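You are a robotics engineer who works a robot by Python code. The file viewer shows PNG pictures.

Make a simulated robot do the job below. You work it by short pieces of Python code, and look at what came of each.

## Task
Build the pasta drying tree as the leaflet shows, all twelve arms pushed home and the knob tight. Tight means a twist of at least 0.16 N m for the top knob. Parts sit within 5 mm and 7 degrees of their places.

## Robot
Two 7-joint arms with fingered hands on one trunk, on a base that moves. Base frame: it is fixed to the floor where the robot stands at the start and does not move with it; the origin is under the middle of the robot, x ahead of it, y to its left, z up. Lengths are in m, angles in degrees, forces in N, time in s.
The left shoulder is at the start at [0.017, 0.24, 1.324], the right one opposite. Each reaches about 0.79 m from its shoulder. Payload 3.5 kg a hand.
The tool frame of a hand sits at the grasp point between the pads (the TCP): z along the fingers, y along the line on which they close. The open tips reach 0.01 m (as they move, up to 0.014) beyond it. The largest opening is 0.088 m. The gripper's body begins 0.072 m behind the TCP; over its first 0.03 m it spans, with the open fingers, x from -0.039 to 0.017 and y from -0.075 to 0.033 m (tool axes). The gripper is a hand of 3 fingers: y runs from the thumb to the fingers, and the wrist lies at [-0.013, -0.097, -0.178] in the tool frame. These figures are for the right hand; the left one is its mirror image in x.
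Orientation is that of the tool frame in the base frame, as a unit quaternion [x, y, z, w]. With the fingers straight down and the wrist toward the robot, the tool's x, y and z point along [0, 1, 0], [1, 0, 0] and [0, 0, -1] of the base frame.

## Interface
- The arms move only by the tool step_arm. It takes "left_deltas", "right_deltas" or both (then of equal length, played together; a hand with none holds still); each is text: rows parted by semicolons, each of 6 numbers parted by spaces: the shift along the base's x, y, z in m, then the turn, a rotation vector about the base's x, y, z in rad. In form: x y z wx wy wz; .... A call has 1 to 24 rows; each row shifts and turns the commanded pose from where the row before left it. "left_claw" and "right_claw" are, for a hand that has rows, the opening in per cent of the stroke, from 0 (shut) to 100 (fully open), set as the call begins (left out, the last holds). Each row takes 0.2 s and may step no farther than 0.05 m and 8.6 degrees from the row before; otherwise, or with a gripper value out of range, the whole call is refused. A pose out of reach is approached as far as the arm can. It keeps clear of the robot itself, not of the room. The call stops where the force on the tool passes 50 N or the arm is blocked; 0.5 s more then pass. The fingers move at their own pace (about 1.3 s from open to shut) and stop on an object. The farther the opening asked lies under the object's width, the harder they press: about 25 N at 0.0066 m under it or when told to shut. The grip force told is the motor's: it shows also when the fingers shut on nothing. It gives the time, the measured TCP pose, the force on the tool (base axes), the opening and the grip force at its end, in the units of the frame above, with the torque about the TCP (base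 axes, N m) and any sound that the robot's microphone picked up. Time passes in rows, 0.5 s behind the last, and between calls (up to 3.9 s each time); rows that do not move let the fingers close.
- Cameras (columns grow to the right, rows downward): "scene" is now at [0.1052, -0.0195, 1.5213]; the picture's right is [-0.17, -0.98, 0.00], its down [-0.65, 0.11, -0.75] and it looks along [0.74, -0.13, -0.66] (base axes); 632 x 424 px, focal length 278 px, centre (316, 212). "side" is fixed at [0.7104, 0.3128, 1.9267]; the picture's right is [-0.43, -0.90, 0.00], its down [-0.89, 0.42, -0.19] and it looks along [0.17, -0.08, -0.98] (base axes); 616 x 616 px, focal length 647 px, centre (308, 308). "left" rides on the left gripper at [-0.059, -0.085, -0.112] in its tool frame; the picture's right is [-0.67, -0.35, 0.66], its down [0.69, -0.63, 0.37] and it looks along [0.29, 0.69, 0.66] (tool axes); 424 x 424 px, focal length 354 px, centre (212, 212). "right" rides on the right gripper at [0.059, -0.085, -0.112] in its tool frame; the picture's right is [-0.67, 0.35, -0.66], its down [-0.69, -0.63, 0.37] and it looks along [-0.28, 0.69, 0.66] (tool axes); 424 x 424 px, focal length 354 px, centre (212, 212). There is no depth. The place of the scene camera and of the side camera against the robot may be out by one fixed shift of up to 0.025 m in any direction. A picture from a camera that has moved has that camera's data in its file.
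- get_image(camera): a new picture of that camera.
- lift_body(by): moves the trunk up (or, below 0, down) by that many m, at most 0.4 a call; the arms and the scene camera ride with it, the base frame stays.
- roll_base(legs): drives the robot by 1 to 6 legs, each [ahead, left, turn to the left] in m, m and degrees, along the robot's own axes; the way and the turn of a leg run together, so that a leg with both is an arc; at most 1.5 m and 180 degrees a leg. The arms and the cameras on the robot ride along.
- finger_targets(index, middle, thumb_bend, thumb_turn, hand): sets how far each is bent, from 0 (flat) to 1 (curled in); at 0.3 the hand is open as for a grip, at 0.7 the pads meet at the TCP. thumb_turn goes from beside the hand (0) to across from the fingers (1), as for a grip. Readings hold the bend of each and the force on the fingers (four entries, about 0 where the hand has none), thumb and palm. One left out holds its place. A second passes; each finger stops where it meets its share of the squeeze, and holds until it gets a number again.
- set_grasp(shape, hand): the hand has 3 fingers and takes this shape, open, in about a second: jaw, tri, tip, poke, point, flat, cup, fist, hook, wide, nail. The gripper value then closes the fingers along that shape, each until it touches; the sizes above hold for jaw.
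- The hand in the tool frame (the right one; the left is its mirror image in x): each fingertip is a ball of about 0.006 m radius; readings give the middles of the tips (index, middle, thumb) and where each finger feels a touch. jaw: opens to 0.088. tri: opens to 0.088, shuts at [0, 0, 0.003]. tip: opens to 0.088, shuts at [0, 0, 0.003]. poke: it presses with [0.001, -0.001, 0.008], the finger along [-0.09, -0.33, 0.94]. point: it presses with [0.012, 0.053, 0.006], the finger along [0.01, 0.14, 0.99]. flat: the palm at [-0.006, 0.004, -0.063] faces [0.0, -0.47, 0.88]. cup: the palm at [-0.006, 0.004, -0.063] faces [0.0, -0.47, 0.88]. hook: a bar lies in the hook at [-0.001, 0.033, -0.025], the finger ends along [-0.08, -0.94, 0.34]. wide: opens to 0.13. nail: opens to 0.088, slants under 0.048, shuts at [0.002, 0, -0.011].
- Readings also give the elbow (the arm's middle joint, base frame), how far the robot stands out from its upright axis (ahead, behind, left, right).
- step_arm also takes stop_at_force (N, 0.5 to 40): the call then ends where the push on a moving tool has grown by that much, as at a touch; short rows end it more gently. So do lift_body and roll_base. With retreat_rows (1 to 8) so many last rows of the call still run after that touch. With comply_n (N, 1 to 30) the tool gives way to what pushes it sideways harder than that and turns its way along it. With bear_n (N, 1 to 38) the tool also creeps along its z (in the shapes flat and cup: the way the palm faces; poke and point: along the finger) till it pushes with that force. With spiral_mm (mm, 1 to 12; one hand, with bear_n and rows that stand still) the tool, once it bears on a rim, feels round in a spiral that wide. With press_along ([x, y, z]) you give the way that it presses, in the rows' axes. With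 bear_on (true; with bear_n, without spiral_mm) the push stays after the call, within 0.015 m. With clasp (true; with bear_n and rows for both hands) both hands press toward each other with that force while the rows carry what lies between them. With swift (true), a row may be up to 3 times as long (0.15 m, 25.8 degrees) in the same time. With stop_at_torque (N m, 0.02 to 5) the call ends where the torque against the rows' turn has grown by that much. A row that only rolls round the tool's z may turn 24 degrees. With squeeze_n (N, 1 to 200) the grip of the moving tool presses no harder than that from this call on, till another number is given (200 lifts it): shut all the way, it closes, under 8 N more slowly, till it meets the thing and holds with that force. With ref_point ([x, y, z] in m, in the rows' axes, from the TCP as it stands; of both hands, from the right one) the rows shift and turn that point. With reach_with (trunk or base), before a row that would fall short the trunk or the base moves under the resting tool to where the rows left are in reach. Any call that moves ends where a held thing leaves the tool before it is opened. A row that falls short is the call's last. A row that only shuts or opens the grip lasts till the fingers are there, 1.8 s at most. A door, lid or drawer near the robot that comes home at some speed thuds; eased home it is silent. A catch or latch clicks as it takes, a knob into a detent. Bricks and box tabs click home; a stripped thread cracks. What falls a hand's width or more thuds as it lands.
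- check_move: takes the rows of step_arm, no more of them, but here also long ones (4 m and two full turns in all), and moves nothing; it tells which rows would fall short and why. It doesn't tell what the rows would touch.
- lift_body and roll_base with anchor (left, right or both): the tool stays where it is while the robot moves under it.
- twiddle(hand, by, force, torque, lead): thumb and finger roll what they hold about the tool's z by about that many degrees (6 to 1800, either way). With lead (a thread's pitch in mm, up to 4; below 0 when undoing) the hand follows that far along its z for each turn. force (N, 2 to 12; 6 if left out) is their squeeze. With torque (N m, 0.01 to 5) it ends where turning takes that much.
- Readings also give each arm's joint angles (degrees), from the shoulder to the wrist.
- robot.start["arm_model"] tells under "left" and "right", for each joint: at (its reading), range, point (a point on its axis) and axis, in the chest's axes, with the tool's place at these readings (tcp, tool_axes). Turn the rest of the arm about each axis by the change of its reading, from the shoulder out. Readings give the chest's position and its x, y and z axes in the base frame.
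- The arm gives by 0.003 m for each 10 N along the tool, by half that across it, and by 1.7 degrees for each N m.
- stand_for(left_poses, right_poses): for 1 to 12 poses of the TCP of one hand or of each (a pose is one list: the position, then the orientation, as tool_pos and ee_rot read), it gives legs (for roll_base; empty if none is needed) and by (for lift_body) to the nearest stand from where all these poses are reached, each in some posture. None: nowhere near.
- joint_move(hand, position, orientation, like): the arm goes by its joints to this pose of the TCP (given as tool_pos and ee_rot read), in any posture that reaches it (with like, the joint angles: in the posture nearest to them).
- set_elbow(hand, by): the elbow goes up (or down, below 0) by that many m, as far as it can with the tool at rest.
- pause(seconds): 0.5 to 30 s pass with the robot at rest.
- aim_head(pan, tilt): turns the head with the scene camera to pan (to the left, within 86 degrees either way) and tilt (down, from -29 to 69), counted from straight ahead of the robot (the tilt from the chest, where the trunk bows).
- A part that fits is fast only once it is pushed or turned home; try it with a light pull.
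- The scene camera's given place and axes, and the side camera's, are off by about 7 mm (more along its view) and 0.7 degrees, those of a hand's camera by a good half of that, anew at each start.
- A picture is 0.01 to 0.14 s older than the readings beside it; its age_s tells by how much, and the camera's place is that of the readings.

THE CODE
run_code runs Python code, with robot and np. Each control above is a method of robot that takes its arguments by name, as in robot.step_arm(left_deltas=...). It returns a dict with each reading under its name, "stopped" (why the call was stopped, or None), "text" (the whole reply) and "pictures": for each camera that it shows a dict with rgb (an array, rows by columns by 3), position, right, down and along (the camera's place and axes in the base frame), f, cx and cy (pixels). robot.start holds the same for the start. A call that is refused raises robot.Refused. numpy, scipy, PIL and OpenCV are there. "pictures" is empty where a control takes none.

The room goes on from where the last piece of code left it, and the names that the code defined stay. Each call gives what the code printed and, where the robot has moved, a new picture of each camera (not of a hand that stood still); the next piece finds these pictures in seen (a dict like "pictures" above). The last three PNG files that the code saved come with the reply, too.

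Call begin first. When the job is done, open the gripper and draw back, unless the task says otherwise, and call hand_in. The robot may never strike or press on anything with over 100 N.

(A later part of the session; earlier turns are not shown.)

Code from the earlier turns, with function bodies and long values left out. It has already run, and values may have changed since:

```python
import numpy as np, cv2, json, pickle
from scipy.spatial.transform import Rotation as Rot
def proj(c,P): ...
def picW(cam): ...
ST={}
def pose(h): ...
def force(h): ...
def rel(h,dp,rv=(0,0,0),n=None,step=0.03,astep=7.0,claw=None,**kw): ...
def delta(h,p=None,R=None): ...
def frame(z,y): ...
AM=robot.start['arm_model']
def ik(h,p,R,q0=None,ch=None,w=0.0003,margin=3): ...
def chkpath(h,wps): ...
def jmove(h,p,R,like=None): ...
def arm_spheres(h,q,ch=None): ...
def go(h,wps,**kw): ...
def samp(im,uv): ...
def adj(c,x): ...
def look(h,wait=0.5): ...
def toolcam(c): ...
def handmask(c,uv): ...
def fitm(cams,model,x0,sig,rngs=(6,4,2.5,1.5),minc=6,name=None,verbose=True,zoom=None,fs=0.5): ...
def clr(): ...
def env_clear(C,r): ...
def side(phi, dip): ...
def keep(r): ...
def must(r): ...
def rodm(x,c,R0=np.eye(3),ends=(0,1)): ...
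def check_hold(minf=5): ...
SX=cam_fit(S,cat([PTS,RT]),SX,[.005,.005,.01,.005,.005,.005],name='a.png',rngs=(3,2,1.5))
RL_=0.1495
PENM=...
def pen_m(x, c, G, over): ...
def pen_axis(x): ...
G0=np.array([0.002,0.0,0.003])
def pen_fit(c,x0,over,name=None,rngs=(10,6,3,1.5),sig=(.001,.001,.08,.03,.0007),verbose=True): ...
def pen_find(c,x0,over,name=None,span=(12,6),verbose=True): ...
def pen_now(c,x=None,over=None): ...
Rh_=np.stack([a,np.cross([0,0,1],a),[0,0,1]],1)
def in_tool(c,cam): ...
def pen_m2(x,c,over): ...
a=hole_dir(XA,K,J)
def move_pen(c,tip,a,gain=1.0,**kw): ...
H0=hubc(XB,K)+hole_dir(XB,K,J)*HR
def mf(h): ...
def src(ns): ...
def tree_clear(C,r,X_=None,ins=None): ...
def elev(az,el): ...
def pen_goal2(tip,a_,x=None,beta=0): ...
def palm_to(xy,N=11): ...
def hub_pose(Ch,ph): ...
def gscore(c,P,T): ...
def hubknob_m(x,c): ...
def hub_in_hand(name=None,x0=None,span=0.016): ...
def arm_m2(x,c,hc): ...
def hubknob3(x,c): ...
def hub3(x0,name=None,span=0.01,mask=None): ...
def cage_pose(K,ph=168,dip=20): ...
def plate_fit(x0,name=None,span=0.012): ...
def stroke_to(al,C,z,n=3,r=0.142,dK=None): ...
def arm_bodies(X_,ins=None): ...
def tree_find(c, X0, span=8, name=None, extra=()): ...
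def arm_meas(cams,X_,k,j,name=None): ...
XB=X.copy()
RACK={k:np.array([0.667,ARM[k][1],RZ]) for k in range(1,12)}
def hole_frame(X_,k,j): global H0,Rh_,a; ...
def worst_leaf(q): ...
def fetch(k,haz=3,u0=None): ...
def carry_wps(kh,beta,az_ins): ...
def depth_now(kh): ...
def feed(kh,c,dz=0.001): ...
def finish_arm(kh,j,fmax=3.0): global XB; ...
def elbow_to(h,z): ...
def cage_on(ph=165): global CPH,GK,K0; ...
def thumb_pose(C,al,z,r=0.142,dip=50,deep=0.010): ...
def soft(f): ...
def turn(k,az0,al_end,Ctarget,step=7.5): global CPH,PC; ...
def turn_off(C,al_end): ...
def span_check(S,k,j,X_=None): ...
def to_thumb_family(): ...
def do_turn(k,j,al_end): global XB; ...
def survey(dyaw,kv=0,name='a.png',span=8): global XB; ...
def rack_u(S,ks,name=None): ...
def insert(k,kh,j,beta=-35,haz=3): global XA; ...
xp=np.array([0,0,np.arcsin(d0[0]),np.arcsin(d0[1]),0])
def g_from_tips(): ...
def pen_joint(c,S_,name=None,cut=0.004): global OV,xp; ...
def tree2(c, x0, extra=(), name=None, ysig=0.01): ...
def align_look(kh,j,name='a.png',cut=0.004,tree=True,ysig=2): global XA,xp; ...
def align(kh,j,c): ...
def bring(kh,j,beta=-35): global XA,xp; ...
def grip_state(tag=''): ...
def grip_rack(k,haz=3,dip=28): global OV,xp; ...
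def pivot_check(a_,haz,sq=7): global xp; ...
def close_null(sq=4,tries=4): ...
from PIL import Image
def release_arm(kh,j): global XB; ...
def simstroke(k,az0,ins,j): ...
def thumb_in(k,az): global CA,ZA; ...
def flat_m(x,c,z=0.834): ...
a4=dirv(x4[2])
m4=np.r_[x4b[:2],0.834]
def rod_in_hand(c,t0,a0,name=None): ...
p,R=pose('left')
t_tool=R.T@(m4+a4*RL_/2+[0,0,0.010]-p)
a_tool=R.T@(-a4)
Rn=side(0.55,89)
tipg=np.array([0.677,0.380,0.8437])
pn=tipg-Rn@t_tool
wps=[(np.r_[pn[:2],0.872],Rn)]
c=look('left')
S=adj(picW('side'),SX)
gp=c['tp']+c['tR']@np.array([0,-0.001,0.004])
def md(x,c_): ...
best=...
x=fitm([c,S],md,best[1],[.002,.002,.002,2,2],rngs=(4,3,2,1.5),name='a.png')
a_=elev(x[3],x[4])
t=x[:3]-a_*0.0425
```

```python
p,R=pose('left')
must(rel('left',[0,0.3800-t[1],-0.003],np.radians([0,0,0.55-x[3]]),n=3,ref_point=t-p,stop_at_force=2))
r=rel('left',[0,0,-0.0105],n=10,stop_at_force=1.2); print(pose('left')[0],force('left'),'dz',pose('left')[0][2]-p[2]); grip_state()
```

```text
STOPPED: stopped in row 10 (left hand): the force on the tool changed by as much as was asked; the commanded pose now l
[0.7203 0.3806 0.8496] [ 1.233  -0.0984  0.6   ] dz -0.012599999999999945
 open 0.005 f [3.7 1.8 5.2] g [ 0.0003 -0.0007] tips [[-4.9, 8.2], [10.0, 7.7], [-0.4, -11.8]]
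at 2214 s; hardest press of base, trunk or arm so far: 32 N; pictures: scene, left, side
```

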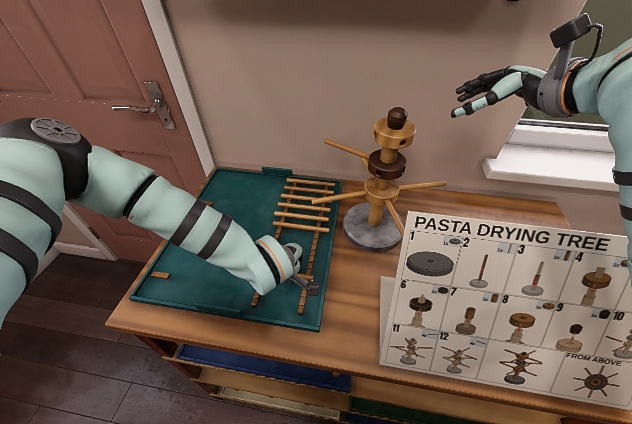

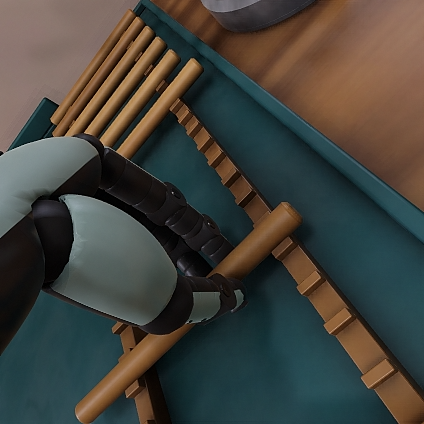

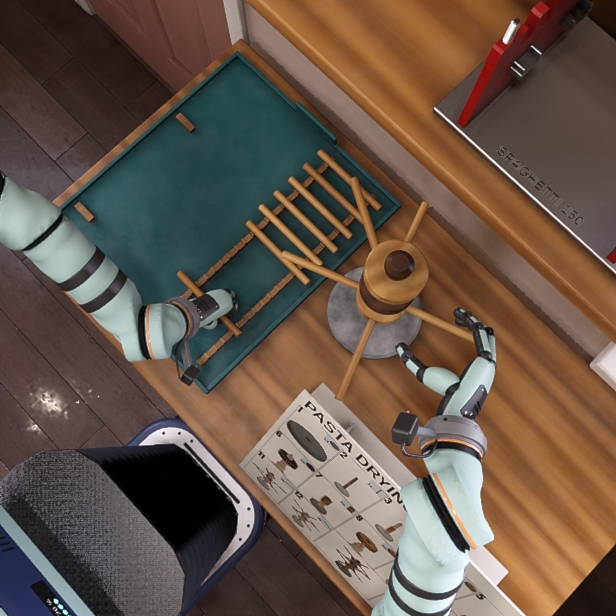

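```python
must(rel('left',[0,0,0],n=4,claw=24,squeeze_n=200))
must(rel('left',[0,0,0.04],n=4,stop_at_force=2))
wps=[(np.array([0.78,0.40,0.94]),side(3,60)),(np.array([0.86,0.385,0.925]),side(3,28))]
print(chkpath('left',wps))
must(go('left',wps,stop_at_force=3)); print(ST['left_joint angles']); clr()
RACK[2]=np.array([0.677,0.380,0.8437])
S=adj(picW('side'),SX); S['far']=True; S.pop('mask',None)
o=rack_u(S,[2,6,7],'a.png'); print(o)
```

```text
every row is in reach
left fingertips at the last pose, as now bent (base frame): [[1.088, 0.398, 0.928], [1.094, 0.402, 0.915], [1.078, 0.432, 0.924]]
[17.9, 76.9, -44.5, 100.4, -13.7, 21.5, 136.7]
left {'counter': 0.09, 'wall': 0.356, 'shelf': 0.436, 'leaf': 0.332, 'tray': 0.056, 'post': 0.28} elbow [1.1  0.73 1.14]
right {'counter': 0.204, 'wall': 0.21, 'shelf': 0.134, 'leaf': 0.079, 'tray': 0.374, 'post': 0.067} elbow [0.23 0.54 1.09]
{2: array([0.6773, 0.3793]), 6: array([0.6617, 0.2379]), 7: array([0.6683, 0.2009])}
at 2225 s; hardest press of base, trunk or arm so far: 32 N; pictures: scene, left, side, a.png
```

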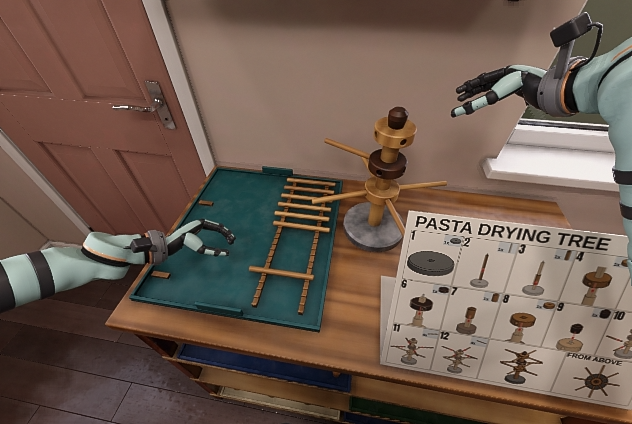

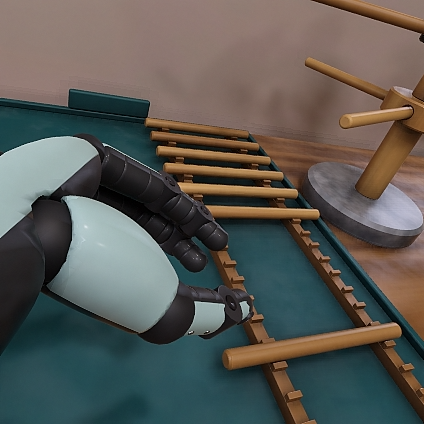

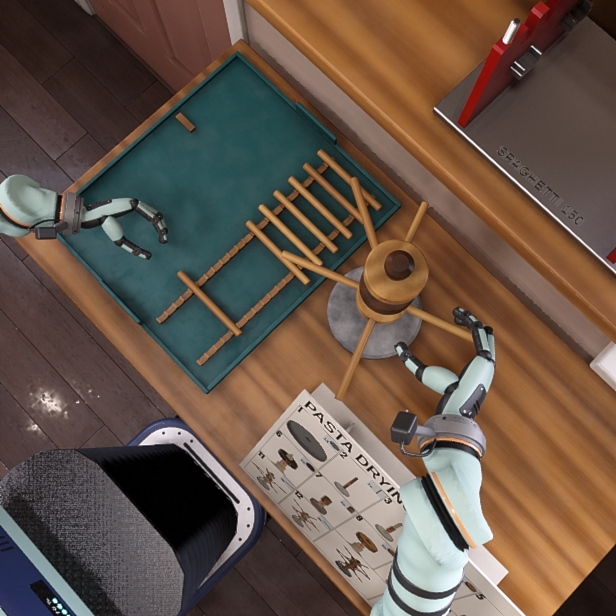

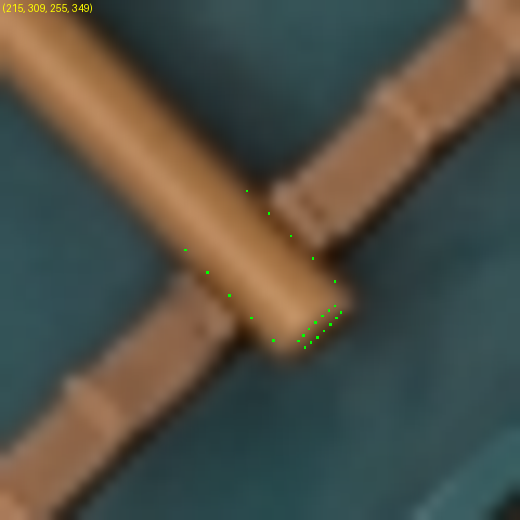

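```python
RACK[2]=np.array([0.6773,0.3795,0.8437])
hole_frame(XB,1,0); x=np.array([0.0015,0,0,0,0]); OV=0.138
for beta in (-35,-25):
  for q0 in ([38.8,62.0,-51.4,101.8,145.4,10.9,19.0],[38,70,-50,110,40,-30,120]):
    q=np.array(q0,float)
    for s in (0.032,0,-0.04):
        p,R=pen_goal2(H0+a*s,a,x=x,beta=beta); q,e1,e2=ik('left',p,R,q); C,r=arm_spheres('left',q); print(beta,s,np.round(q),round(e1,4),round(e2,2),env_clear(C,r))
print(AM['left'] if isinstance(AM,dict) and 'left' in AM else '')
```

```text
-35 0.032 [ 12.   3. -42. 127. 106.  97. -49.] 0.0 0.09 {'counter': 0.15, 'wall': 0.391, 'shelf': 0.384, 'leaf': 0.077, 'tray': 0.133, 'post': 0.137}
-35 0 [ 17.   1. -40. 121. 108.  96. -48.] 0.0 0.0 {'counter': 0.134, 'wall': 0.362, 'shelf': 0.361, 'leaf': 0.061, 'tray': 0.134, 'post': 0.106}
-35 -0.04 [ 23.  -1. -37. 112. 111.  93. -45.] 0.0 0.0 {'counter': 0.117, 'wall': 0.326, 'shelf': 0.335, 'leaf': 0.055, 'tray': 0.134, 'post': 0.068}
-35 0.032 [  0. -11. -35. 126. -26. -79. 169.] 0.0 0.06 {'counter': 0.168, 'wall': 0.391, 'shelf': 0.384, 'leaf': 0.077, 'tray': 0.134, 'post': 0.137}
-35 0 [  5. -14. -32. 120. -26. -78. 169.] 0.0 0.0 {'counter': 0.161, 'wall': 0.362, 'shelf': 0.361, 'leaf': 0.061, 'tray': 0.134, 'post': 0.106}
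-35 -0.04 [ 12. -17. -27. 112. -27. -75. 169.] 0.0 0.0 {'counter': 0.149, 'wall': 0.326, 'shelf': 0.335, 'leaf': 0.055, 'tray': 0.134, 'post': 0.068}
-25 0.032 [  7.  -0. -41. 125. 101.  87. -52.] 0.0 0.08 {'counter': 0.156, 'wall': 0.39, 'shelf': 0.391, 'leaf': 0.072, 'tray': 0.137, 'post': 0.138}
-25 0 [ 12.  -2. -39. 119. 103.  86. -51.] 0.0 0.0 {'counter': 0.141, 'wall': 0.361, 'shelf': 0.372, 'leaf': 0.057, 'tray': 0.138, 'post': 0.107}
-25 -0.04 [ 19.  -4. -36. 110. 105.  85. -48.] 0.0 0.0 {'counter': 0.126, 'wall': 0.324, 'shelf': 0.345, 'leaf': 0.053, 'tray': 0.134, 'post': 0.069}
-25 0.032 [  2.  -7. -38. 124. -34. -77. 169.] 0.0 0.07 {'counter': 0.166, 'wall': 0.39, 'shelf': 0.391, 'leaf': 0.072, 'tray': 0.138, 'post': 0.138}
-25 0 [  6. -10. -35. 118. -34. -76. 169.] 0.0 0.0 {'counter': 0.153, 'wall': 0.361, 'shelf': 0.372, 'leaf': 0.057, 'tray': 0.138, 'post': 0.107}
-25 -0.04 [ 13. -14. -31. 110. -34. -73. 169.] 0.0 0.0 {'counter': 0.14, 'wall': 0.324, 'shelf': 0.345, 'leaf': 0.053, 'tray': 0.138, 'post': 0.069}
{'at': [10.61, -9.96, -7.9, 136.01, 39.18, -140.23, 54.34], 'range': [[-66.0, 170.0], [-23.0, 147.0], [-147.0, 147.0], [2.0, 144.0], [-164.0, 164.0], [-164.0, 164.0], [-172.0, 172.0]], 'point': [[0.0384, 0.1734, 0.0011], [0.042, 0.2407, 0.0014], [0.0569, 0.2246, -0.0862], [0.1195, 0.1817, -0.285], [0.193, 0.1739, -0.2239], [0.2998, 0.1733, -0.0615], [0.3334, 0.1733, -0.105]], 'axis': [[0.0004, -0.9554, -0.2953], [0.9827, -0.0544, 0.1771], [-0.165, 0.1776, 0.9702], [-0.2184, -0.9658, 0.1397], [-0.5494, 0.0033, -0.8356], [-0.8626, -0.5048, -0.0335], [-0.6107, 0.0001, 0.7919]], 'slides': [False, False, False, False, False, False, False], 'tcp': [0.3987, 0.1606, -0.2382], 'tool_axes': [[0.0, 1.0, -0.0002], [0.9999, 0.0, 0.0111], [0.0111, -0.0002, -0.9999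]]}
at 2225 s; hardest press of base, trunk or arm so far: 32 N; pictures: none, as the robot has not moved
```

```python
def to_pen_family(p=(0.85,0.385,0.99)):
    p=np.array(p); R=side(3,28)
    must(go('left',[(p,R)],stop_at_force=3))
    q0=np.array(ST['left_joint angles']); q1,e1,e2=ik('left',p,R,np.array([20,70,-45,110,140,-15,0.])); print(q0,'->',np.round(q1),e1,e2)
    if q0[4]>100 and q0[6]<45: print('already'); return
    for s in np.linspace(0,1,11):
        C,r=arm_spheres('left',q0+(q1-q0)*s); e=env_clear(C,r); tc=tree_clear(C,r); assert e['tray']>0.04 and tc[0].min()>0.03,(s,e,tc[0].min())
    soft(lambda: jmove('left',p,R,like=q1)); print(ST['left_joint angles'])
to_pen_family()
```

```text
[ 21.2  85.6 -44.2 109.4  -9.3  17.3 142.9] -> [ 13.  80. -31. 109. 149. -20.   1.] 8.11713778335324e-06 0.009578793822417492
[11.1, 78.3, -27.7, 108.7, 143.9, -22.0, 5.2]
at 2232 s; hardest press of base, trunk or arm so far: 32 N; pictures: scene, left, side
```

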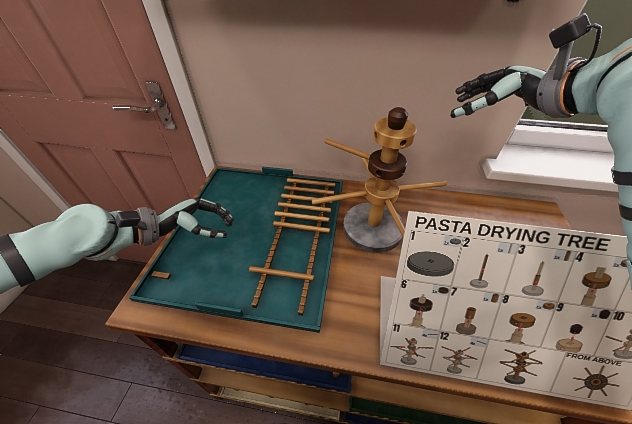

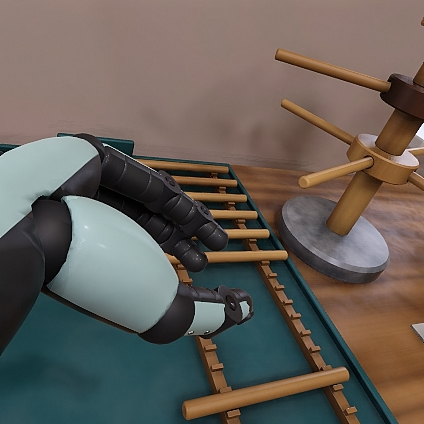

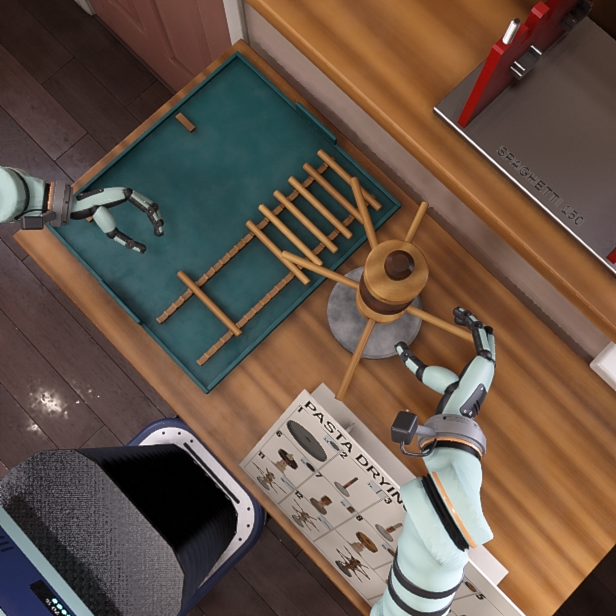

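```python
PP2=np.array([0.0020,0.0012,0.003])
def close_null(sq=4,tries=4):
    for i in range(tries):
        must(rel('left',[0,0,0],n=6,claw=0,squeeze_n=sq)); keep(robot.pause(seconds=0.8)); R=pose('left')[1]; F=R.T@mf('left'); f,g=grip_state('close F(tool) %s'%F.round(1))
        ra=f[0]/max(f[1],0.1)
        if 1.0<=ra<=2.9 and abs(F[1])<1.3: break
        if i==tries-1: break
        must(rel('left',[0,0,0],n=2,claw=17,squeeze_n=200))
        dx=-0.0005 if ra>2.9 else (0.0006 if ra<1.0 else 0)
        if ra>5: dx=-0.0009
        d=np.array([dx,np.clip(F[1]*0.0006,-0.0015,0.0015),0]); print('   shift',d); must(rel('left',R@d,n=2))
    assert f[0]>0.6 and f[1]>0.6 and f[4]>2,f
a_=grip_rack(2); print(OV,ST['left_joint angles'])
ok=pivot_check(a_,3); print(ok)
```

```text
cam dv 0.0010
close F(tool) [-0.5 -0.3 -0.3] open 0.004 f [1.1 1.8 3.1] g [0.0019 0.0002] tips [[-5.0, 6.6], [9.5, 9.6], [0.5, -10.2]]
   shift [ 0.0006 -0.0002  0.    ]
close F(tool) [-0.9 -0.  -0. ] open 0.0057 f [2.2 1.5 3.2] g [ 0.0012 -0.0004] tips [[-5.0, 6.8], [8.8, 9.0], [0.0, -10.9]]
0.1386469758232094 [9.0, 52.9, -30.1, 90.6, 135.6, -26.8, -8.1]
pivot open 0.0067 f [0.6 2.8 2.8] g [ 0.0024 -0.0009] tips [[-4.7, 5.0], [9.7, 8.5], [-0.5, -10.6]]
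7N open 0.0046 f [1.7 5.  5.6] g [ 0.0026 -0.0002] tips [[-4.8, 3.4], [9.7, 8.5], [0.5, -9.4]]
wait open 0.0046 f [1.6 5.1 5.4] g [ 0.0026 -0.0002] tips [[-4.8, 3.4], [9.7, 8.5], [0.5, -9.4]]
pen: g [0.0019 0.    ] ang [-9.66 -2.3 ] dover 0.0000 open 0.0046 [1.6, 5.1, 0.1, 0.1, 5.4, 0.0]
False
at 2254 s; hardest press of base, trunk or arm so far: 32 N; pictures: scene, left, side
```

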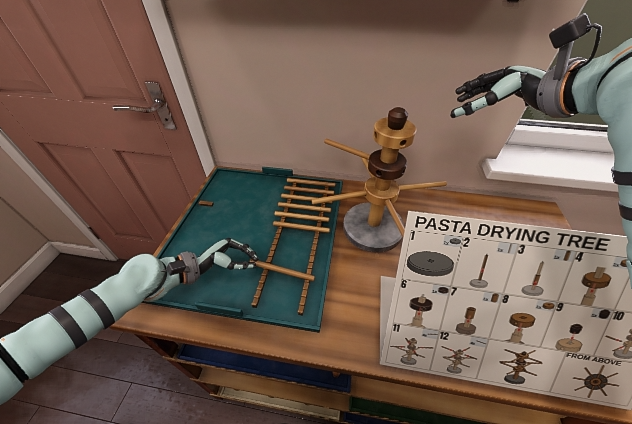

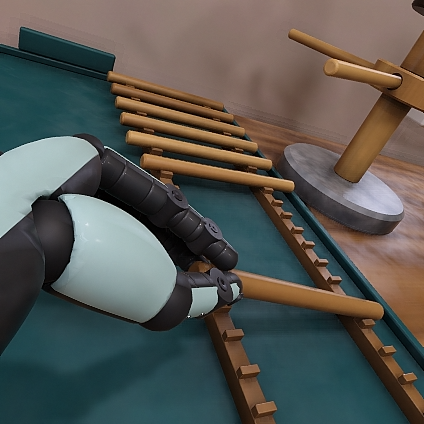

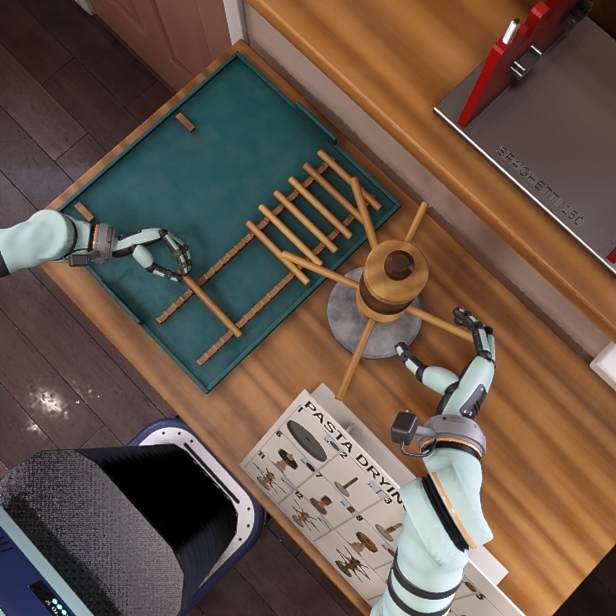

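```python
def unpivot(a_,haz=3):
    rel('left',a_*0.0045+[0,0,-0.029],delta('left',None,side(haz,28))[1],n=9,ref_point=pose('left')[1]@G0,stop_at_force=2.5)
    rel('left',[0,0,-0.002],n=3,stop_at_force=1.5); must(rel('left',[0,0,0],n=3,claw=18,squeeze_n=200))
def close_null(sq=4,tries=4):
    for i in range(tries):
        must(rel('left',[0,0,0],n=6,claw=0,squeeze_n=sq)); keep(robot.pause(seconds=0.8)); R=pose('left')[1]; F=R.T@mf('left'); f,g=grip_state('close F(tool) %s z %.4f'%(F.round(1),pose('left')[0][2]))
        T=np.array(ST['left_fingertips'])*1000; dy=T[1,1]-T[0,1]; ra=f[0]/max(f[1],0.1)
        if -3.2<=dy<=0.6 and ra>=1.0 and f[1]>0.6 and abs(F[1])<1.3: break
        if i==tries-1: break
        must(rel('left',[0,0,0],n=2,claw=17,squeeze_n=200))
        dx=float(np.clip((dy+1.0)*0.00045,-0.001,0.0015))
        d=np.array([dx,np.clip(F[1]*0.0006,-0.0015,0.0015),0]); print('   shift',d); must(rel('left',R@d,n=2))
    assert f[0]>0.6 and f[1]>0.5 and f[4]>2,f
unpivot(a_)
must(rel('left',a_*0.024+[0,0,0.004],n=5,stop_at_force=2.5,claw=21)); must(rel('left',[0.005,0,0.015],n=2,stop_at_force=2.5))
S=adj(picW('side'),SX); S['far']=True; S.pop('mask',None)
o=rack_u(S,[2]); print(o); RACK[2][0]=o[2][0]
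PP2=np.array([0.0008,0.0012,0.003])
a_=grip_rack(2); print(OV,ST['left_joint angles'])
ok=pivot_check(a_,3); print(ok)
```

```text
STOPPED: stopped in row 9 (left hand): the force on the tool changed by as much as was asked; the commanded pose now li
STOPPED: stopped in row 3 (left hand): the force on the tool changed by as much as was asked; the commanded pose now li
{2: array([0.6769, 0.3795])}
cam dv 0.0016
close F(tool) [ 0.1  0.3 -0.1] z 0.8455 open 0.0083 f [1.8 1.1 2.6] g [-0.0009  0.0008] tips [[-4.8, 10.5], [9.3, 8.6], [0.0, -10.4]]
0.1394996468960079 [8.6, 51.8, -28.5, 89.9, 134.0, -29.1, -6.6]
pivot open 0.0071 f [2.6 1.2 3.1] g [-0.0024  0.0005] tips [[-4.8, 10.5], [8.3, 7.1], [0.0, -10.4]]
7N open 0.0064 f [4.9 1.3 5.7] g [-0.0015  0.0011] tips [[-5.9, 9.6], [9.4, 6.8], [-0.4, -9.4]]
wait open 0.0072 f [5.  1.1 5.6] g [-0.0015  0.0011] tips [[-5.9, 9.6], [9.4, 6.8], [-0.4, -9.4]]
pen: g [-0.0036  0.0001] ang [-7.59 -2.08] dover 0.0000 open 0.0072 [5.0, 1.1, 0.0, 0.1, 5.6, 0.0]
True
at 2279 s; hardest press of base, trunk or arm so far: 32 N; pictures: scene, side
```

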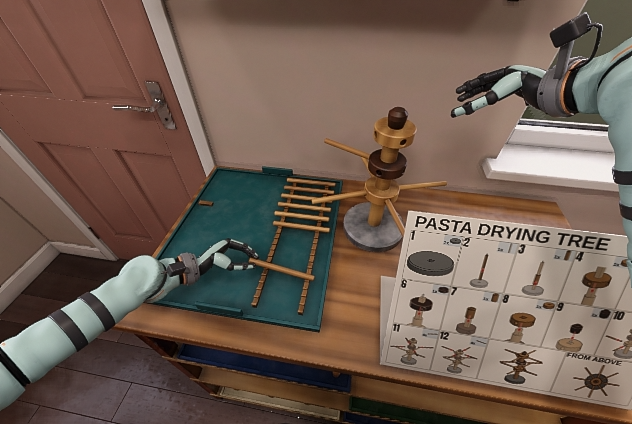

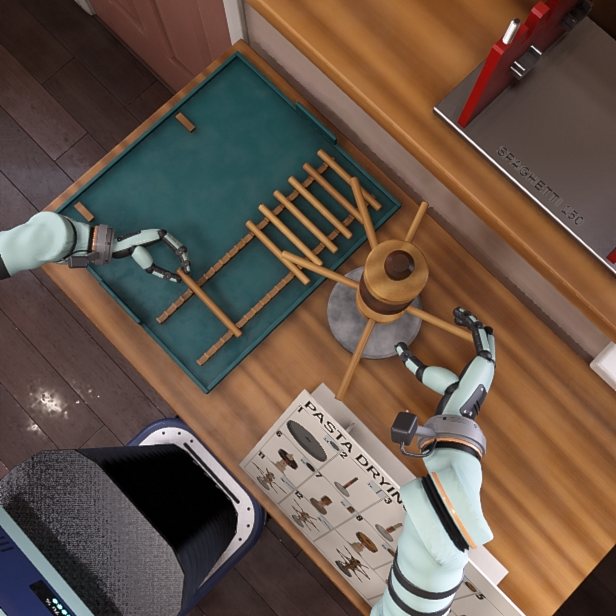

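```python
must(rel('left',a_*0.003+[0,0,0.016],n=4)); keep(robot.pause(seconds=1)); f,g=grip_state('lift'); check_hold(3); RACK.pop(2)
assert f[1]>0.7
c,t,a_=bring(1,0,-35); grip_state('there')
```

```text
lift open 0.0072 f [5.1 1.1 5.4] g [-0.0009  0.0004] tips [[-5.4, 8.7], [9.4, 6.8], [0.4, -10.1]]
hole az 65.5
pen: g [-0.0035  0.    ] ang [-6.45 -3.23] dover -0.0000 open 0.0072 [5.2, 1.2, 0.0, 0.1, 5.4, 0.0]
NOTE: left hand out of reach, approached as far as the arm can: row 1
[-4.3, 64.2, -19.7, 107.6, 156.0, -17.4, -16.6]
pen: g [-0.003  -0.0002] ang [ 0.61 -1.45] dover -0.0001 open 0.0069 [4.9, 1.5, 0.1, 0.0, 5.1, 0.0]
[19.3, 12.1, -48.4, 127.6, 104.2, 108.6, -44.1]
left {'counter': 0.126, 'wall': 0.395, 'shelf': 0.389, 'leaf': 0.076, 'tray': 0.13, 'post': 0.14} elbow [0.86 0.69 0.94]
right {'counter': 0.204, 'wall': 0.21, 'shelf': 0.134, 'leaf': 0.079, 'tray': 0.375, 'post': 0.068} elbow [0.23 0.54 1.09]
tree [   0.5508    0.1907   -0.003     0.0086    0.0044 -249.7391]
pen [ 0.0001 -0.0001] [5.73 1.58] OV 0.1389 | tip [ 0.0344  0.0079 -0.0144] axis [ 0.995 -0.027  0.096] [4.9, 2.2, 0.0, 0.1, 5.3, 0.1]
there open 0.0069 f [4.9 2.2 5.3] g [ 0.0001 -0.0001] tips [[-4.5, 7.5], [9.4, 6.8], [0.4, -10.1]]
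at 2300 s; hardest press of base, trunk or arm so far: 32 N; pictures: scene, left, side, a.png, b.png
```

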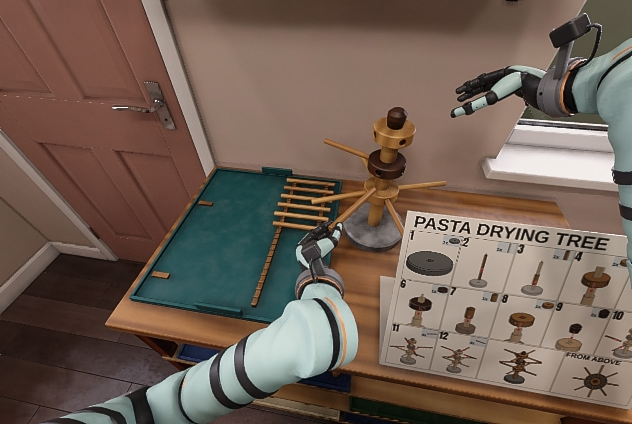

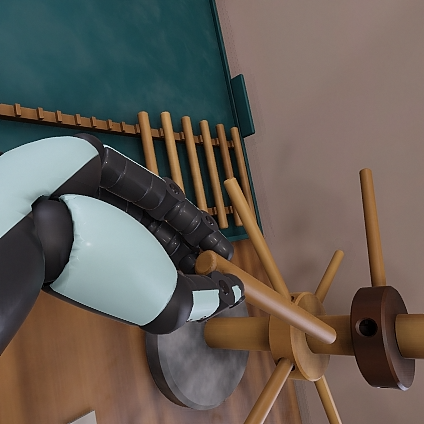

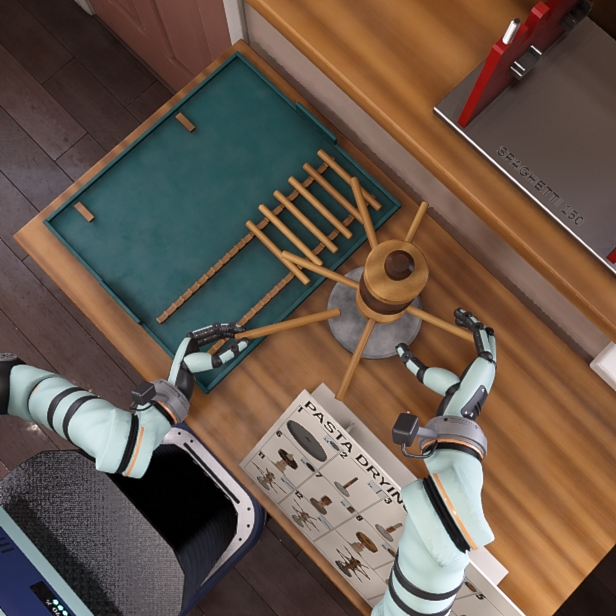

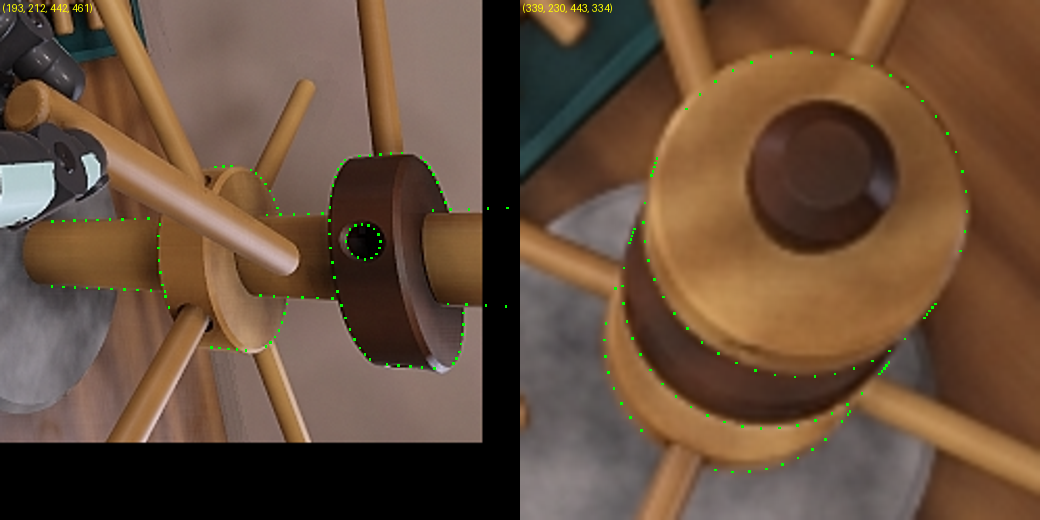

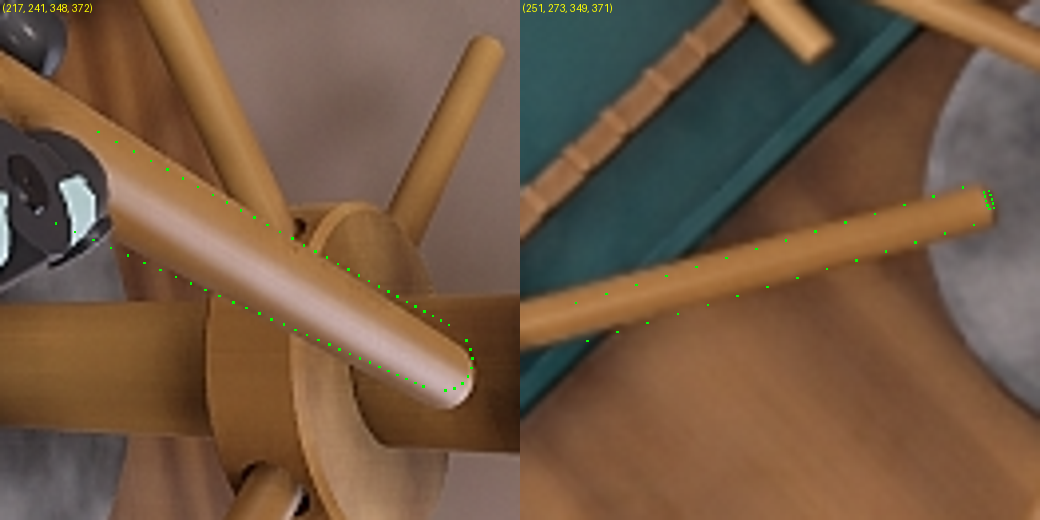

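```python
src(['pen_m2','pen_fit','pen_score','pen_axis','toolcam','in_tool','gscore'])
keep(robot.pause(seconds=1.5)); grip_state()
c=look('left'); S=picW('side')
Image.fromarray(c['rgb'][220:370,170:350]).resize((1080,900),Image.BICUBIC).save('a.png')
```

```text
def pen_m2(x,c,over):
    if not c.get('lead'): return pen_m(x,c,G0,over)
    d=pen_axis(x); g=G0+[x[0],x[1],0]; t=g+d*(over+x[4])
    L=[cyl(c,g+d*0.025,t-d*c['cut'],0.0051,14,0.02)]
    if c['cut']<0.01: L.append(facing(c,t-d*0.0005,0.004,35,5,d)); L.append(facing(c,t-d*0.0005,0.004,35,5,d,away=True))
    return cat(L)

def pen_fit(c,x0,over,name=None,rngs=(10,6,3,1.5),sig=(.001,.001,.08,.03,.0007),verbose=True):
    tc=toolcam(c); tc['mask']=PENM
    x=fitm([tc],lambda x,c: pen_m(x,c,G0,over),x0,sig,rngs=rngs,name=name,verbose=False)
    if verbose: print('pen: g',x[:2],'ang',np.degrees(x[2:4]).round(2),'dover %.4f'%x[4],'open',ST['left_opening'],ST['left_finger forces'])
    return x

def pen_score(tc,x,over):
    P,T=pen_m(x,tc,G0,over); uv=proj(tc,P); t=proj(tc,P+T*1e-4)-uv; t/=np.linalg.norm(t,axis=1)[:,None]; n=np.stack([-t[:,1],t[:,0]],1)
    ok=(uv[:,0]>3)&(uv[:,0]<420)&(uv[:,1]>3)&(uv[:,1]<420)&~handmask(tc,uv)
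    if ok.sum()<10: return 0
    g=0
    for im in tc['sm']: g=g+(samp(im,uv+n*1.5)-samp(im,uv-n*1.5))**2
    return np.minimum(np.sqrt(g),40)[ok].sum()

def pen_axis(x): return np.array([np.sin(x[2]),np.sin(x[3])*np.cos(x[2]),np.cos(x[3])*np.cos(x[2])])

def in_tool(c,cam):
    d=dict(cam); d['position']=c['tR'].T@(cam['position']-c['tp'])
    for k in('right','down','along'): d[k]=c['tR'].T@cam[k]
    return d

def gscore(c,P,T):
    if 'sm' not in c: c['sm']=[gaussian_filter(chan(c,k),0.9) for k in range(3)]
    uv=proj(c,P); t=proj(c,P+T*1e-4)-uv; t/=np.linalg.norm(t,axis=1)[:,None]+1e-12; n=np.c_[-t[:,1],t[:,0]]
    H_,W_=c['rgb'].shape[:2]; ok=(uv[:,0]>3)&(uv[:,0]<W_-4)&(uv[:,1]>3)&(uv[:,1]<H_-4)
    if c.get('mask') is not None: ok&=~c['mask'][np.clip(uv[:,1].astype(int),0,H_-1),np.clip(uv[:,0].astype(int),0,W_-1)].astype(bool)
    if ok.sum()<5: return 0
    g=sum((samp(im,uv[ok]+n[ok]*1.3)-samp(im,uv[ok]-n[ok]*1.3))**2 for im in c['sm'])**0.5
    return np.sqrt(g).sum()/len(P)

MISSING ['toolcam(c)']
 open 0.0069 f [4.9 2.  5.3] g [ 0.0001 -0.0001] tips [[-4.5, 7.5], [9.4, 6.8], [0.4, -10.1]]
at 2302 s; hardest press of base, trunk or arm so far: 32 N; pictures: scene, side, a.png
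```

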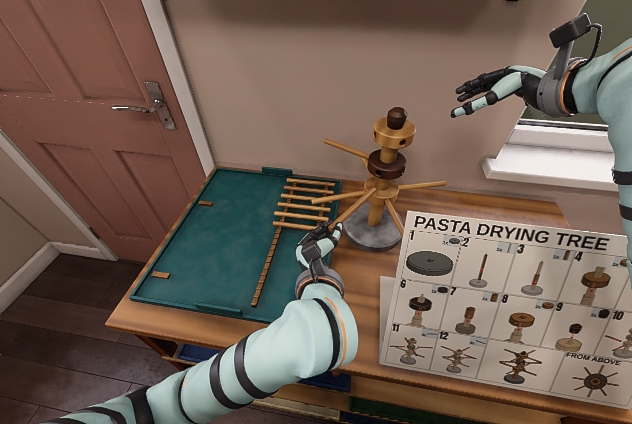

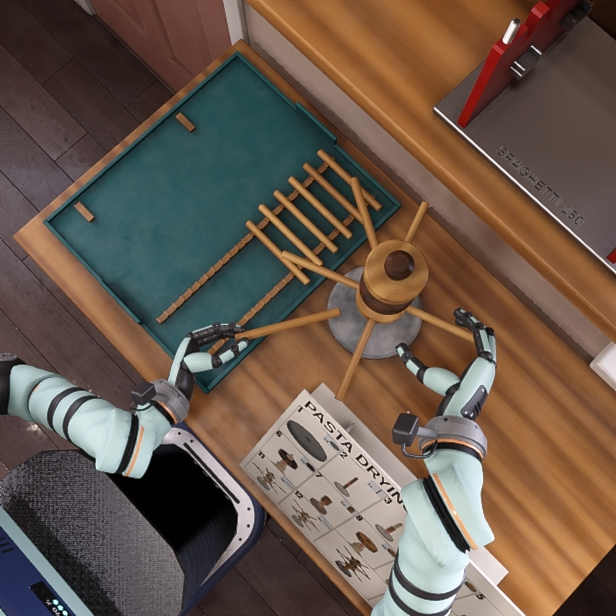

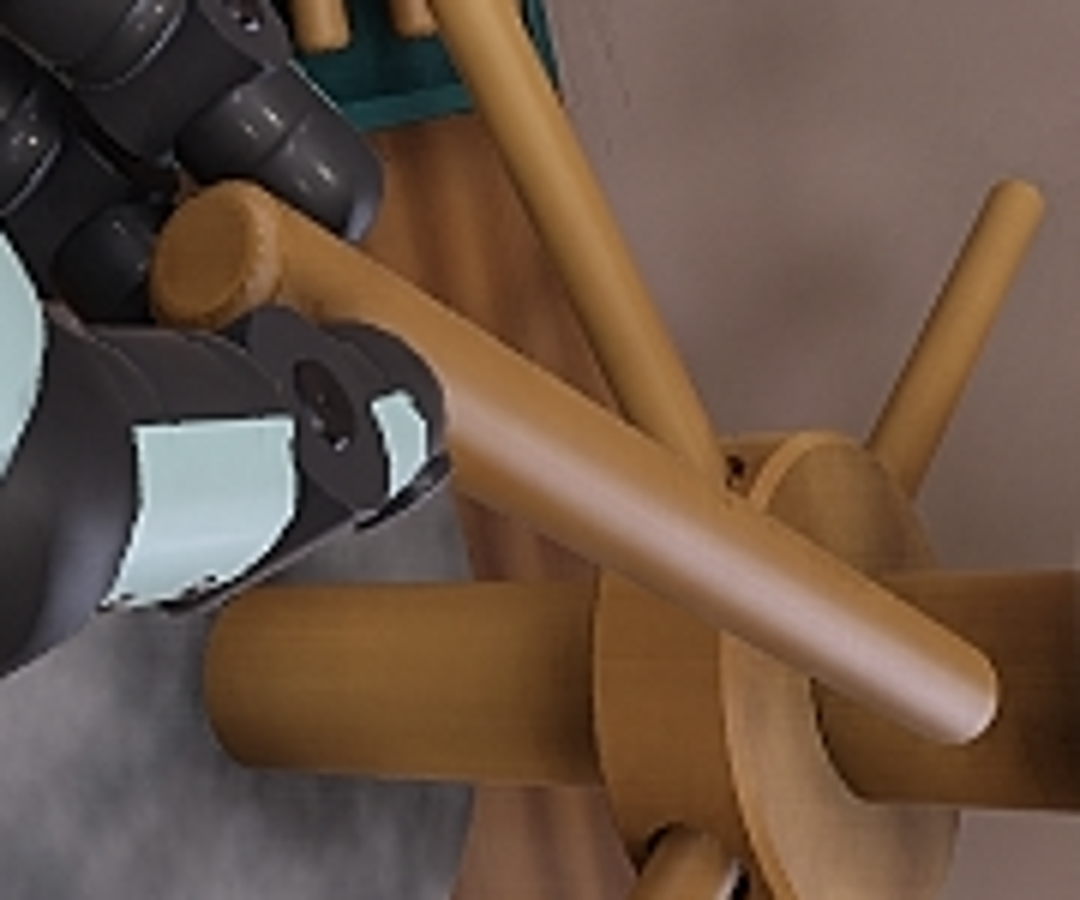

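```python
def pen_joint(c,S_,name=None,cut=0.004):
    global xp,OV
    tc=toolcam(c); tc['mask']=PENM; sc=in_tool(c,adj(S_,SX)); sc['lead']=True; sc['cut']=cut; sc.pop('mask',None); sc.pop('sm',None); tc.pop('sm',None)
    md=lambda y,c_: pen_m2(y,c_,OV); best=(-1,None); g0=g_from_tips()
    for gx in (g0[0]-0.003,g0[0]-0.0015,g0[0]):
        x1=pen_find(c,np.r_[gx,g0[1],xp[2:4],0],OV,None,span=(6,6),verbose=False); g=x1[:2]
        tp=G0+[x1[0],x1[1],0]+pen_axis(x1)*(OV+x1[4]); rd=(tp-tc['position']); rd/=np.linalg.norm(rd); s0=gscore(tc,*md(x1,tc))
        for s in np.arange(-0.012,0.0121,0.001):   # slide the tip along the hand camera's ray, judged by the overhead camera
            v=tp+rd*s-(G0+[g[0],g[1],0]); L=np.linalg.norm(v); v/=L; y=np.array([g[0],g[1],np.arcsin(v[0]),np.arctan2(v[1],v[2]),L-OV])
            sc_=gscore(sc,*md(y,sc))+s0
            if sc_>best[0]: best=(sc_,y)
    y=fitm([tc,sc],md,best[1],(.001,.0006,.03,.03,.003),rngs=(2.5,2,1.5),name=name,verbose=False)
    xp=np.r_[y[:4],0]; OV+=y[4]
    t,a_,g_=pen_now(c); print('pen',xp[:2].round(4),np.degrees(xp[2:4]).round(2),'OV %.4f'%OV,'| tip',(Rh_.T@(t-H0)).round(4),'axis',(Rh_.T@a_).round(3),ST['left_finger forces'])
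    return t,a_
t,a_=pen_joint(c,S,'b.png')
```

```text
pen [0.0019 0.0099] [ 5.49 -3.69] OV 0.1386 | tip [ 0.0349  0.0108 -0.0139] axis [ 0.994 -0.1    0.04 ] [4.9, 2.1, 0.0, 0.0, 5.2, 0.0]
at 2302 s; hardest press of base, trunk or arm so far: 32 N; pictures: b.png
```

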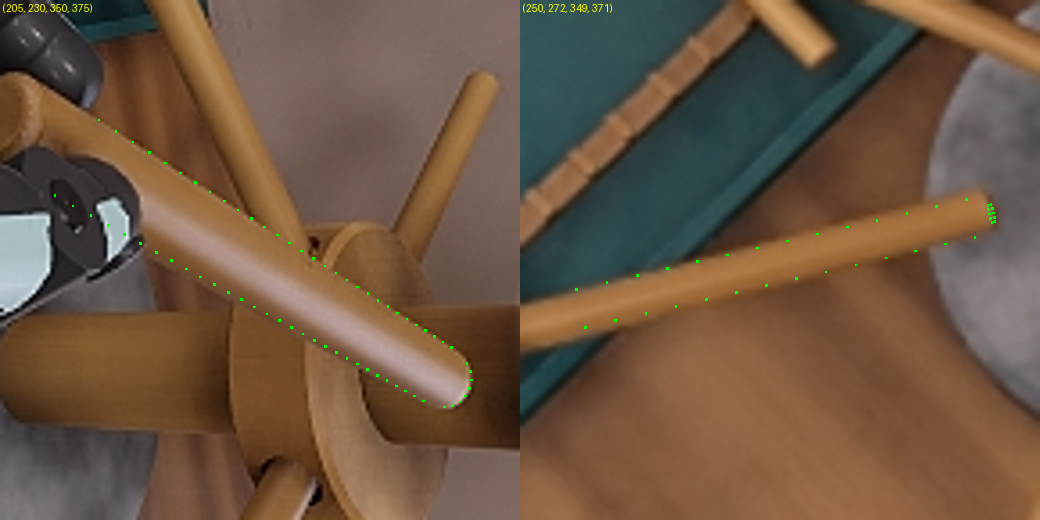

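```python
def pen_joint(c,S_,name=None,cut=0.004):
    global xp,OV
    tc=toolcam(c); tc['mask']=PENM; sc=in_tool(c,adj(S_,SX)); sc['lead']=True; sc['cut']=cut; sc.pop('mask',None); sc.pop('sm',None); tc.pop('sm',None)
    g0=g_from_tips(); gy=float(np.clip(g0[1],-0.001,0.001)); md=lambda y,c_: pen_m2(np.r_[y[0],gy,y[1:]],c_,OV); best=(-1,None)
    for gx in (g0[0]-0.003,g0[0]-0.0015,g0[0]):
        x1=pen_find(c,np.r_[gx,gy,xp[2:4],0],OV,None,span=(6,6),verbose=False); g=np.array([x1[0],gy])
        tp=G0+[x1[0],x1[1],0]+pen_axis(x1)*(OV+x1[4]); rd=(tp-tc['position']); rd/=np.linalg.norm(rd); s0=gscore(tc,*pen_m2(x1,tc,OV))
        for s in np.arange(-0.012,0.0121,0.001):
            v=tp+rd*s-(G0+[g[0],g[1],0]); L=np.linalg.norm(v); v/=L; y=np.array([g[0],np.arcsin(v[0]),np.arctan2(v[1],v[2]),L-OV])
            sc_=gscore(sc,*md(y,sc))+s0
            if sc_>best[0]: best=(sc_,y)
    y=fitm([tc,sc],md,best[1],(.001,.03,.03,.003),rngs=(2.5,2,1.5),name=name,verbose=False)
    xp=np.r_[y[0],gy,y[1:3],0]; OV+=y[3]
    t,a_,g_=pen_now(c); print('pen',xp[:2].round(4),np.degrees(xp[2:4]).round(2),'OV %.4f'%OV,'| tip',(Rh_.T@(t-H0)).round(4),'axis',(Rh_.T@a_).round(3),ST['left_finger forces'])
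    return t,a_
xp=np.array([-0.003,0,np.radians(6),0,0]); OV=0.139
t,a_=pen_joint(c,S,'b.png')
```

```text
pen [-0.0024 -0.0001] [8.47 3.32] OV 0.1407 | tip [ 0.0336  0.0069 -0.0204] axis [ 0.988 -0.03   0.152] [4.9, 2.1, 0.0, 0.0, 5.2, 0.0]
at 2302 s; hardest press of base, trunk or arm so far: 32 N; pictures: b.png
```

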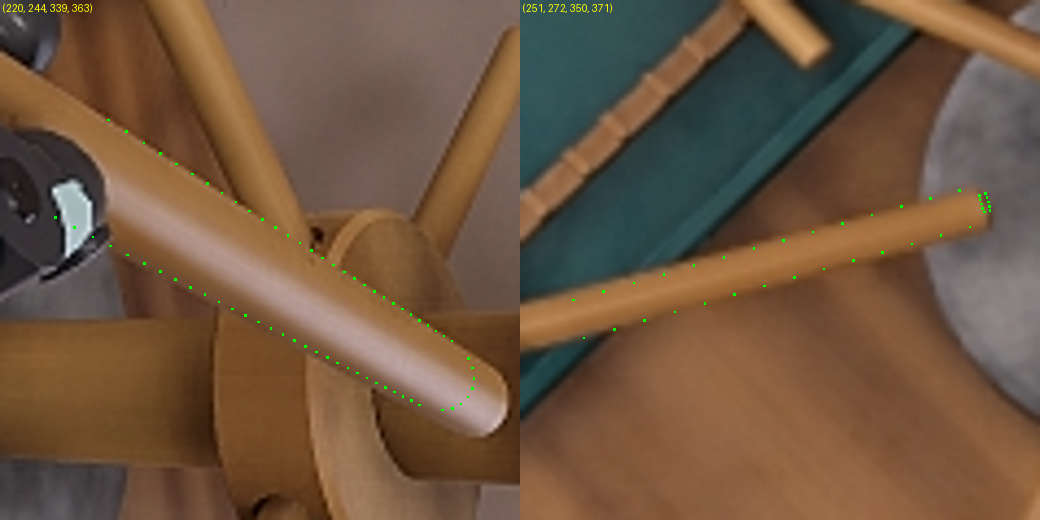

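```python
src(['pen_m','cyl','facing','circ','ray'])
tc=toolcam(c); tc['mask']=None
def pen_full(y,c_,gy=0.0):
    x=np.r_[y[0],gy,y[1],y[2],0]; d=pen_axis(x); g=G0+[x[0],x[1],0]; e=g+d*(y[3]-RL_)
    P,T=pen_m(x,c_,G0,y[3]); uv=proj(c_,P); ok=~PENM[np.clip(uv[:,1].astype(int),0,423),np.clip(uv[:,0].astype(int),0,423)].astype(bool)
    return P,T
best=[]
for gx in (-0.003,-0.002,-0.001):
  for ov in (0.138,0.140,0.142):
    for ax in np.arange(2,11,0.5):
      for ay in np.arange(-4,5,1.):
        x=np.array([gx,0,np.radians(ax),np.radians(ay),0]); tp=G0+[gx,0,0]+pen_axis(x)*ov; uv=proj(tc,tp[None])[0]
        best.append((np.linalg.norm(uv-[330.5,336.5]),gx,ov,ax,ay))
best.sort(); print(np.array(best[:10]).round(4))
tc['mask']=PENM
for b in best[:4]:
    x=pen_fit(c,np.array([b[1],0,np.radians(b[3]),np.radians(b[4]),0]),b[2],'a.png',rngs=(2,1.5),sig=(.001,.0002,.03,.03,.0003)); print(b[2],gscore(tc,*pen_m(x,tc,G0,b[2])), Rh_.T@(pen_now(c,x,b[2])[0]-H0), proj(tc,(G0+[x[0],x[1],0]+pen_axis(x)*(b[2]-RL_))[None]))
```

```text
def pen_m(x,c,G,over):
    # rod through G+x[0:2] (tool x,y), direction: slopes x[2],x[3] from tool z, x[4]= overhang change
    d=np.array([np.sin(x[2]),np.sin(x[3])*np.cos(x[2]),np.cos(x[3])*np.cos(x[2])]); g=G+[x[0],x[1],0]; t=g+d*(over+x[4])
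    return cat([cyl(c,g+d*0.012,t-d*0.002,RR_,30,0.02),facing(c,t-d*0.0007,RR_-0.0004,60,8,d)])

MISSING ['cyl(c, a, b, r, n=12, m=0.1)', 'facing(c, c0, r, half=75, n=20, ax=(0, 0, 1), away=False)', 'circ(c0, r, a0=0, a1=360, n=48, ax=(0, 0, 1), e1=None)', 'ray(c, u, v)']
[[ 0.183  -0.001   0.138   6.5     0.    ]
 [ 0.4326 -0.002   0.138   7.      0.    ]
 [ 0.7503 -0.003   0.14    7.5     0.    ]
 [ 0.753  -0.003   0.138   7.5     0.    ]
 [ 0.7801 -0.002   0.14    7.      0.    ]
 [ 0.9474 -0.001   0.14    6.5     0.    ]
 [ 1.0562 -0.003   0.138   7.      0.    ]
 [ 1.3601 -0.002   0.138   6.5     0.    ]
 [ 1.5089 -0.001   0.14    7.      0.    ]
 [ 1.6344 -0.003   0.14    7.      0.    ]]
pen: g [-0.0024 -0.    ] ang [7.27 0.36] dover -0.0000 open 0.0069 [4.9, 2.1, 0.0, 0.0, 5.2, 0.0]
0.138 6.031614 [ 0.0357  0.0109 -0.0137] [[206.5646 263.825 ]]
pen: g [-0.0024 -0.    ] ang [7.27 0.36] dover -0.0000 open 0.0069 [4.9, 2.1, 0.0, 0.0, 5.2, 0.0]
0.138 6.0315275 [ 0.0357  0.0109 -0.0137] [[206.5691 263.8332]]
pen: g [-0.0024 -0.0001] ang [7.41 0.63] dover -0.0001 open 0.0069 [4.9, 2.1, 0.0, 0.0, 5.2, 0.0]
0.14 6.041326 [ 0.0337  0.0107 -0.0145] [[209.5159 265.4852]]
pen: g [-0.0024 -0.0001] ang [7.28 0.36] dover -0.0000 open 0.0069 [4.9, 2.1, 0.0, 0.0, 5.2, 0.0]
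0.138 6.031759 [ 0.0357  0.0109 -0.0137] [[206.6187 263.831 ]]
at 2302 s; hardest press of base, trunk or arm so far: 32 N; pictures: a.png
```

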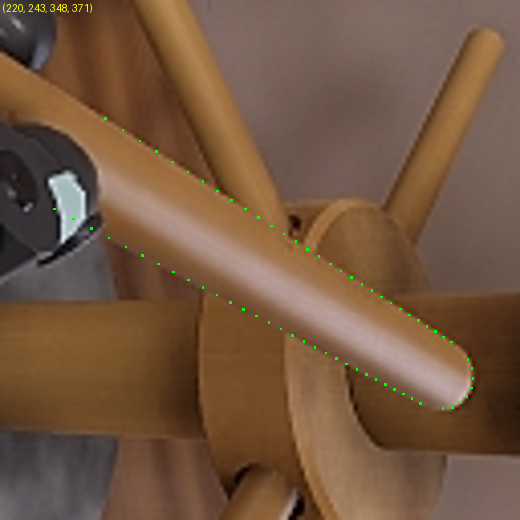

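```python
def pen_score(tc,x,over):
    P,T=pen_m(x,tc,G0,over); uv=proj(tc,P); t=proj(tc,P+T*1e-4)-uv; t/=np.linalg.norm(t,axis=1)[:,None]; n=np.stack([-t[:,1],t[:,0]],1)
    ok=(uv[:,0]>3)&(uv[:,0]<420)&(uv[:,1]>3)&(uv[:,1]<420)&~handmask(tc,uv)
    if ok.sum()<10: return 0
    g=0
    for im in tc['sm']: g=g+(samp(im,uv+n*1.5)-samp(im,uv-n*1.5))**2
    w=np.ones(len(P)); w[-8:]=2.5
    return (w*np.minimum(np.sqrt(g),70))[ok].sum()
xp=np.array([-0.0024,0,np.radians(7.27),np.radians(0.3),0]); OV=0.1375
print(pen_find(c,xp,OV,None,span=(8,6)))
must(move_pen(c,H0+a*0.02,a,n=6,stop_at_force=2)); c,t,a_=align_look(1,0,ysig=0.01); grip_state()
```

```text
pen: g [-0.0024 -0.0001] ang [7.27 0.34] dover -0.0000 open 0.0069 [4.9, 2.1, 0.0, 0.0, 5.2, 0.0]
[-0.0024 -0.0001  0.1269  0.0059 -0.    ]
tree [   0.5514    0.1906   -0.0021    0.0057    0.0066 -249.7398]
pen [-0.0024 -0.0001] [7.7  0.75] OV 0.1388 | tip [ 0.019  -0.0004 -0.0012] axis [1.    0.001 0.014] [4.8, 2.0, 0.0, 0.0, 5.2, 0.1]
 open 0.0069 f [4.8 2.  5.2] g [ 0.0001 -0.0001] tips [[-4.5, 7.5], [9.4, 6.8], [0.4, -10.1]]
at 2305 s; hardest press of base, trunk or arm so far: 32 N; pictures: scene, left, side, a.png, b.png
```

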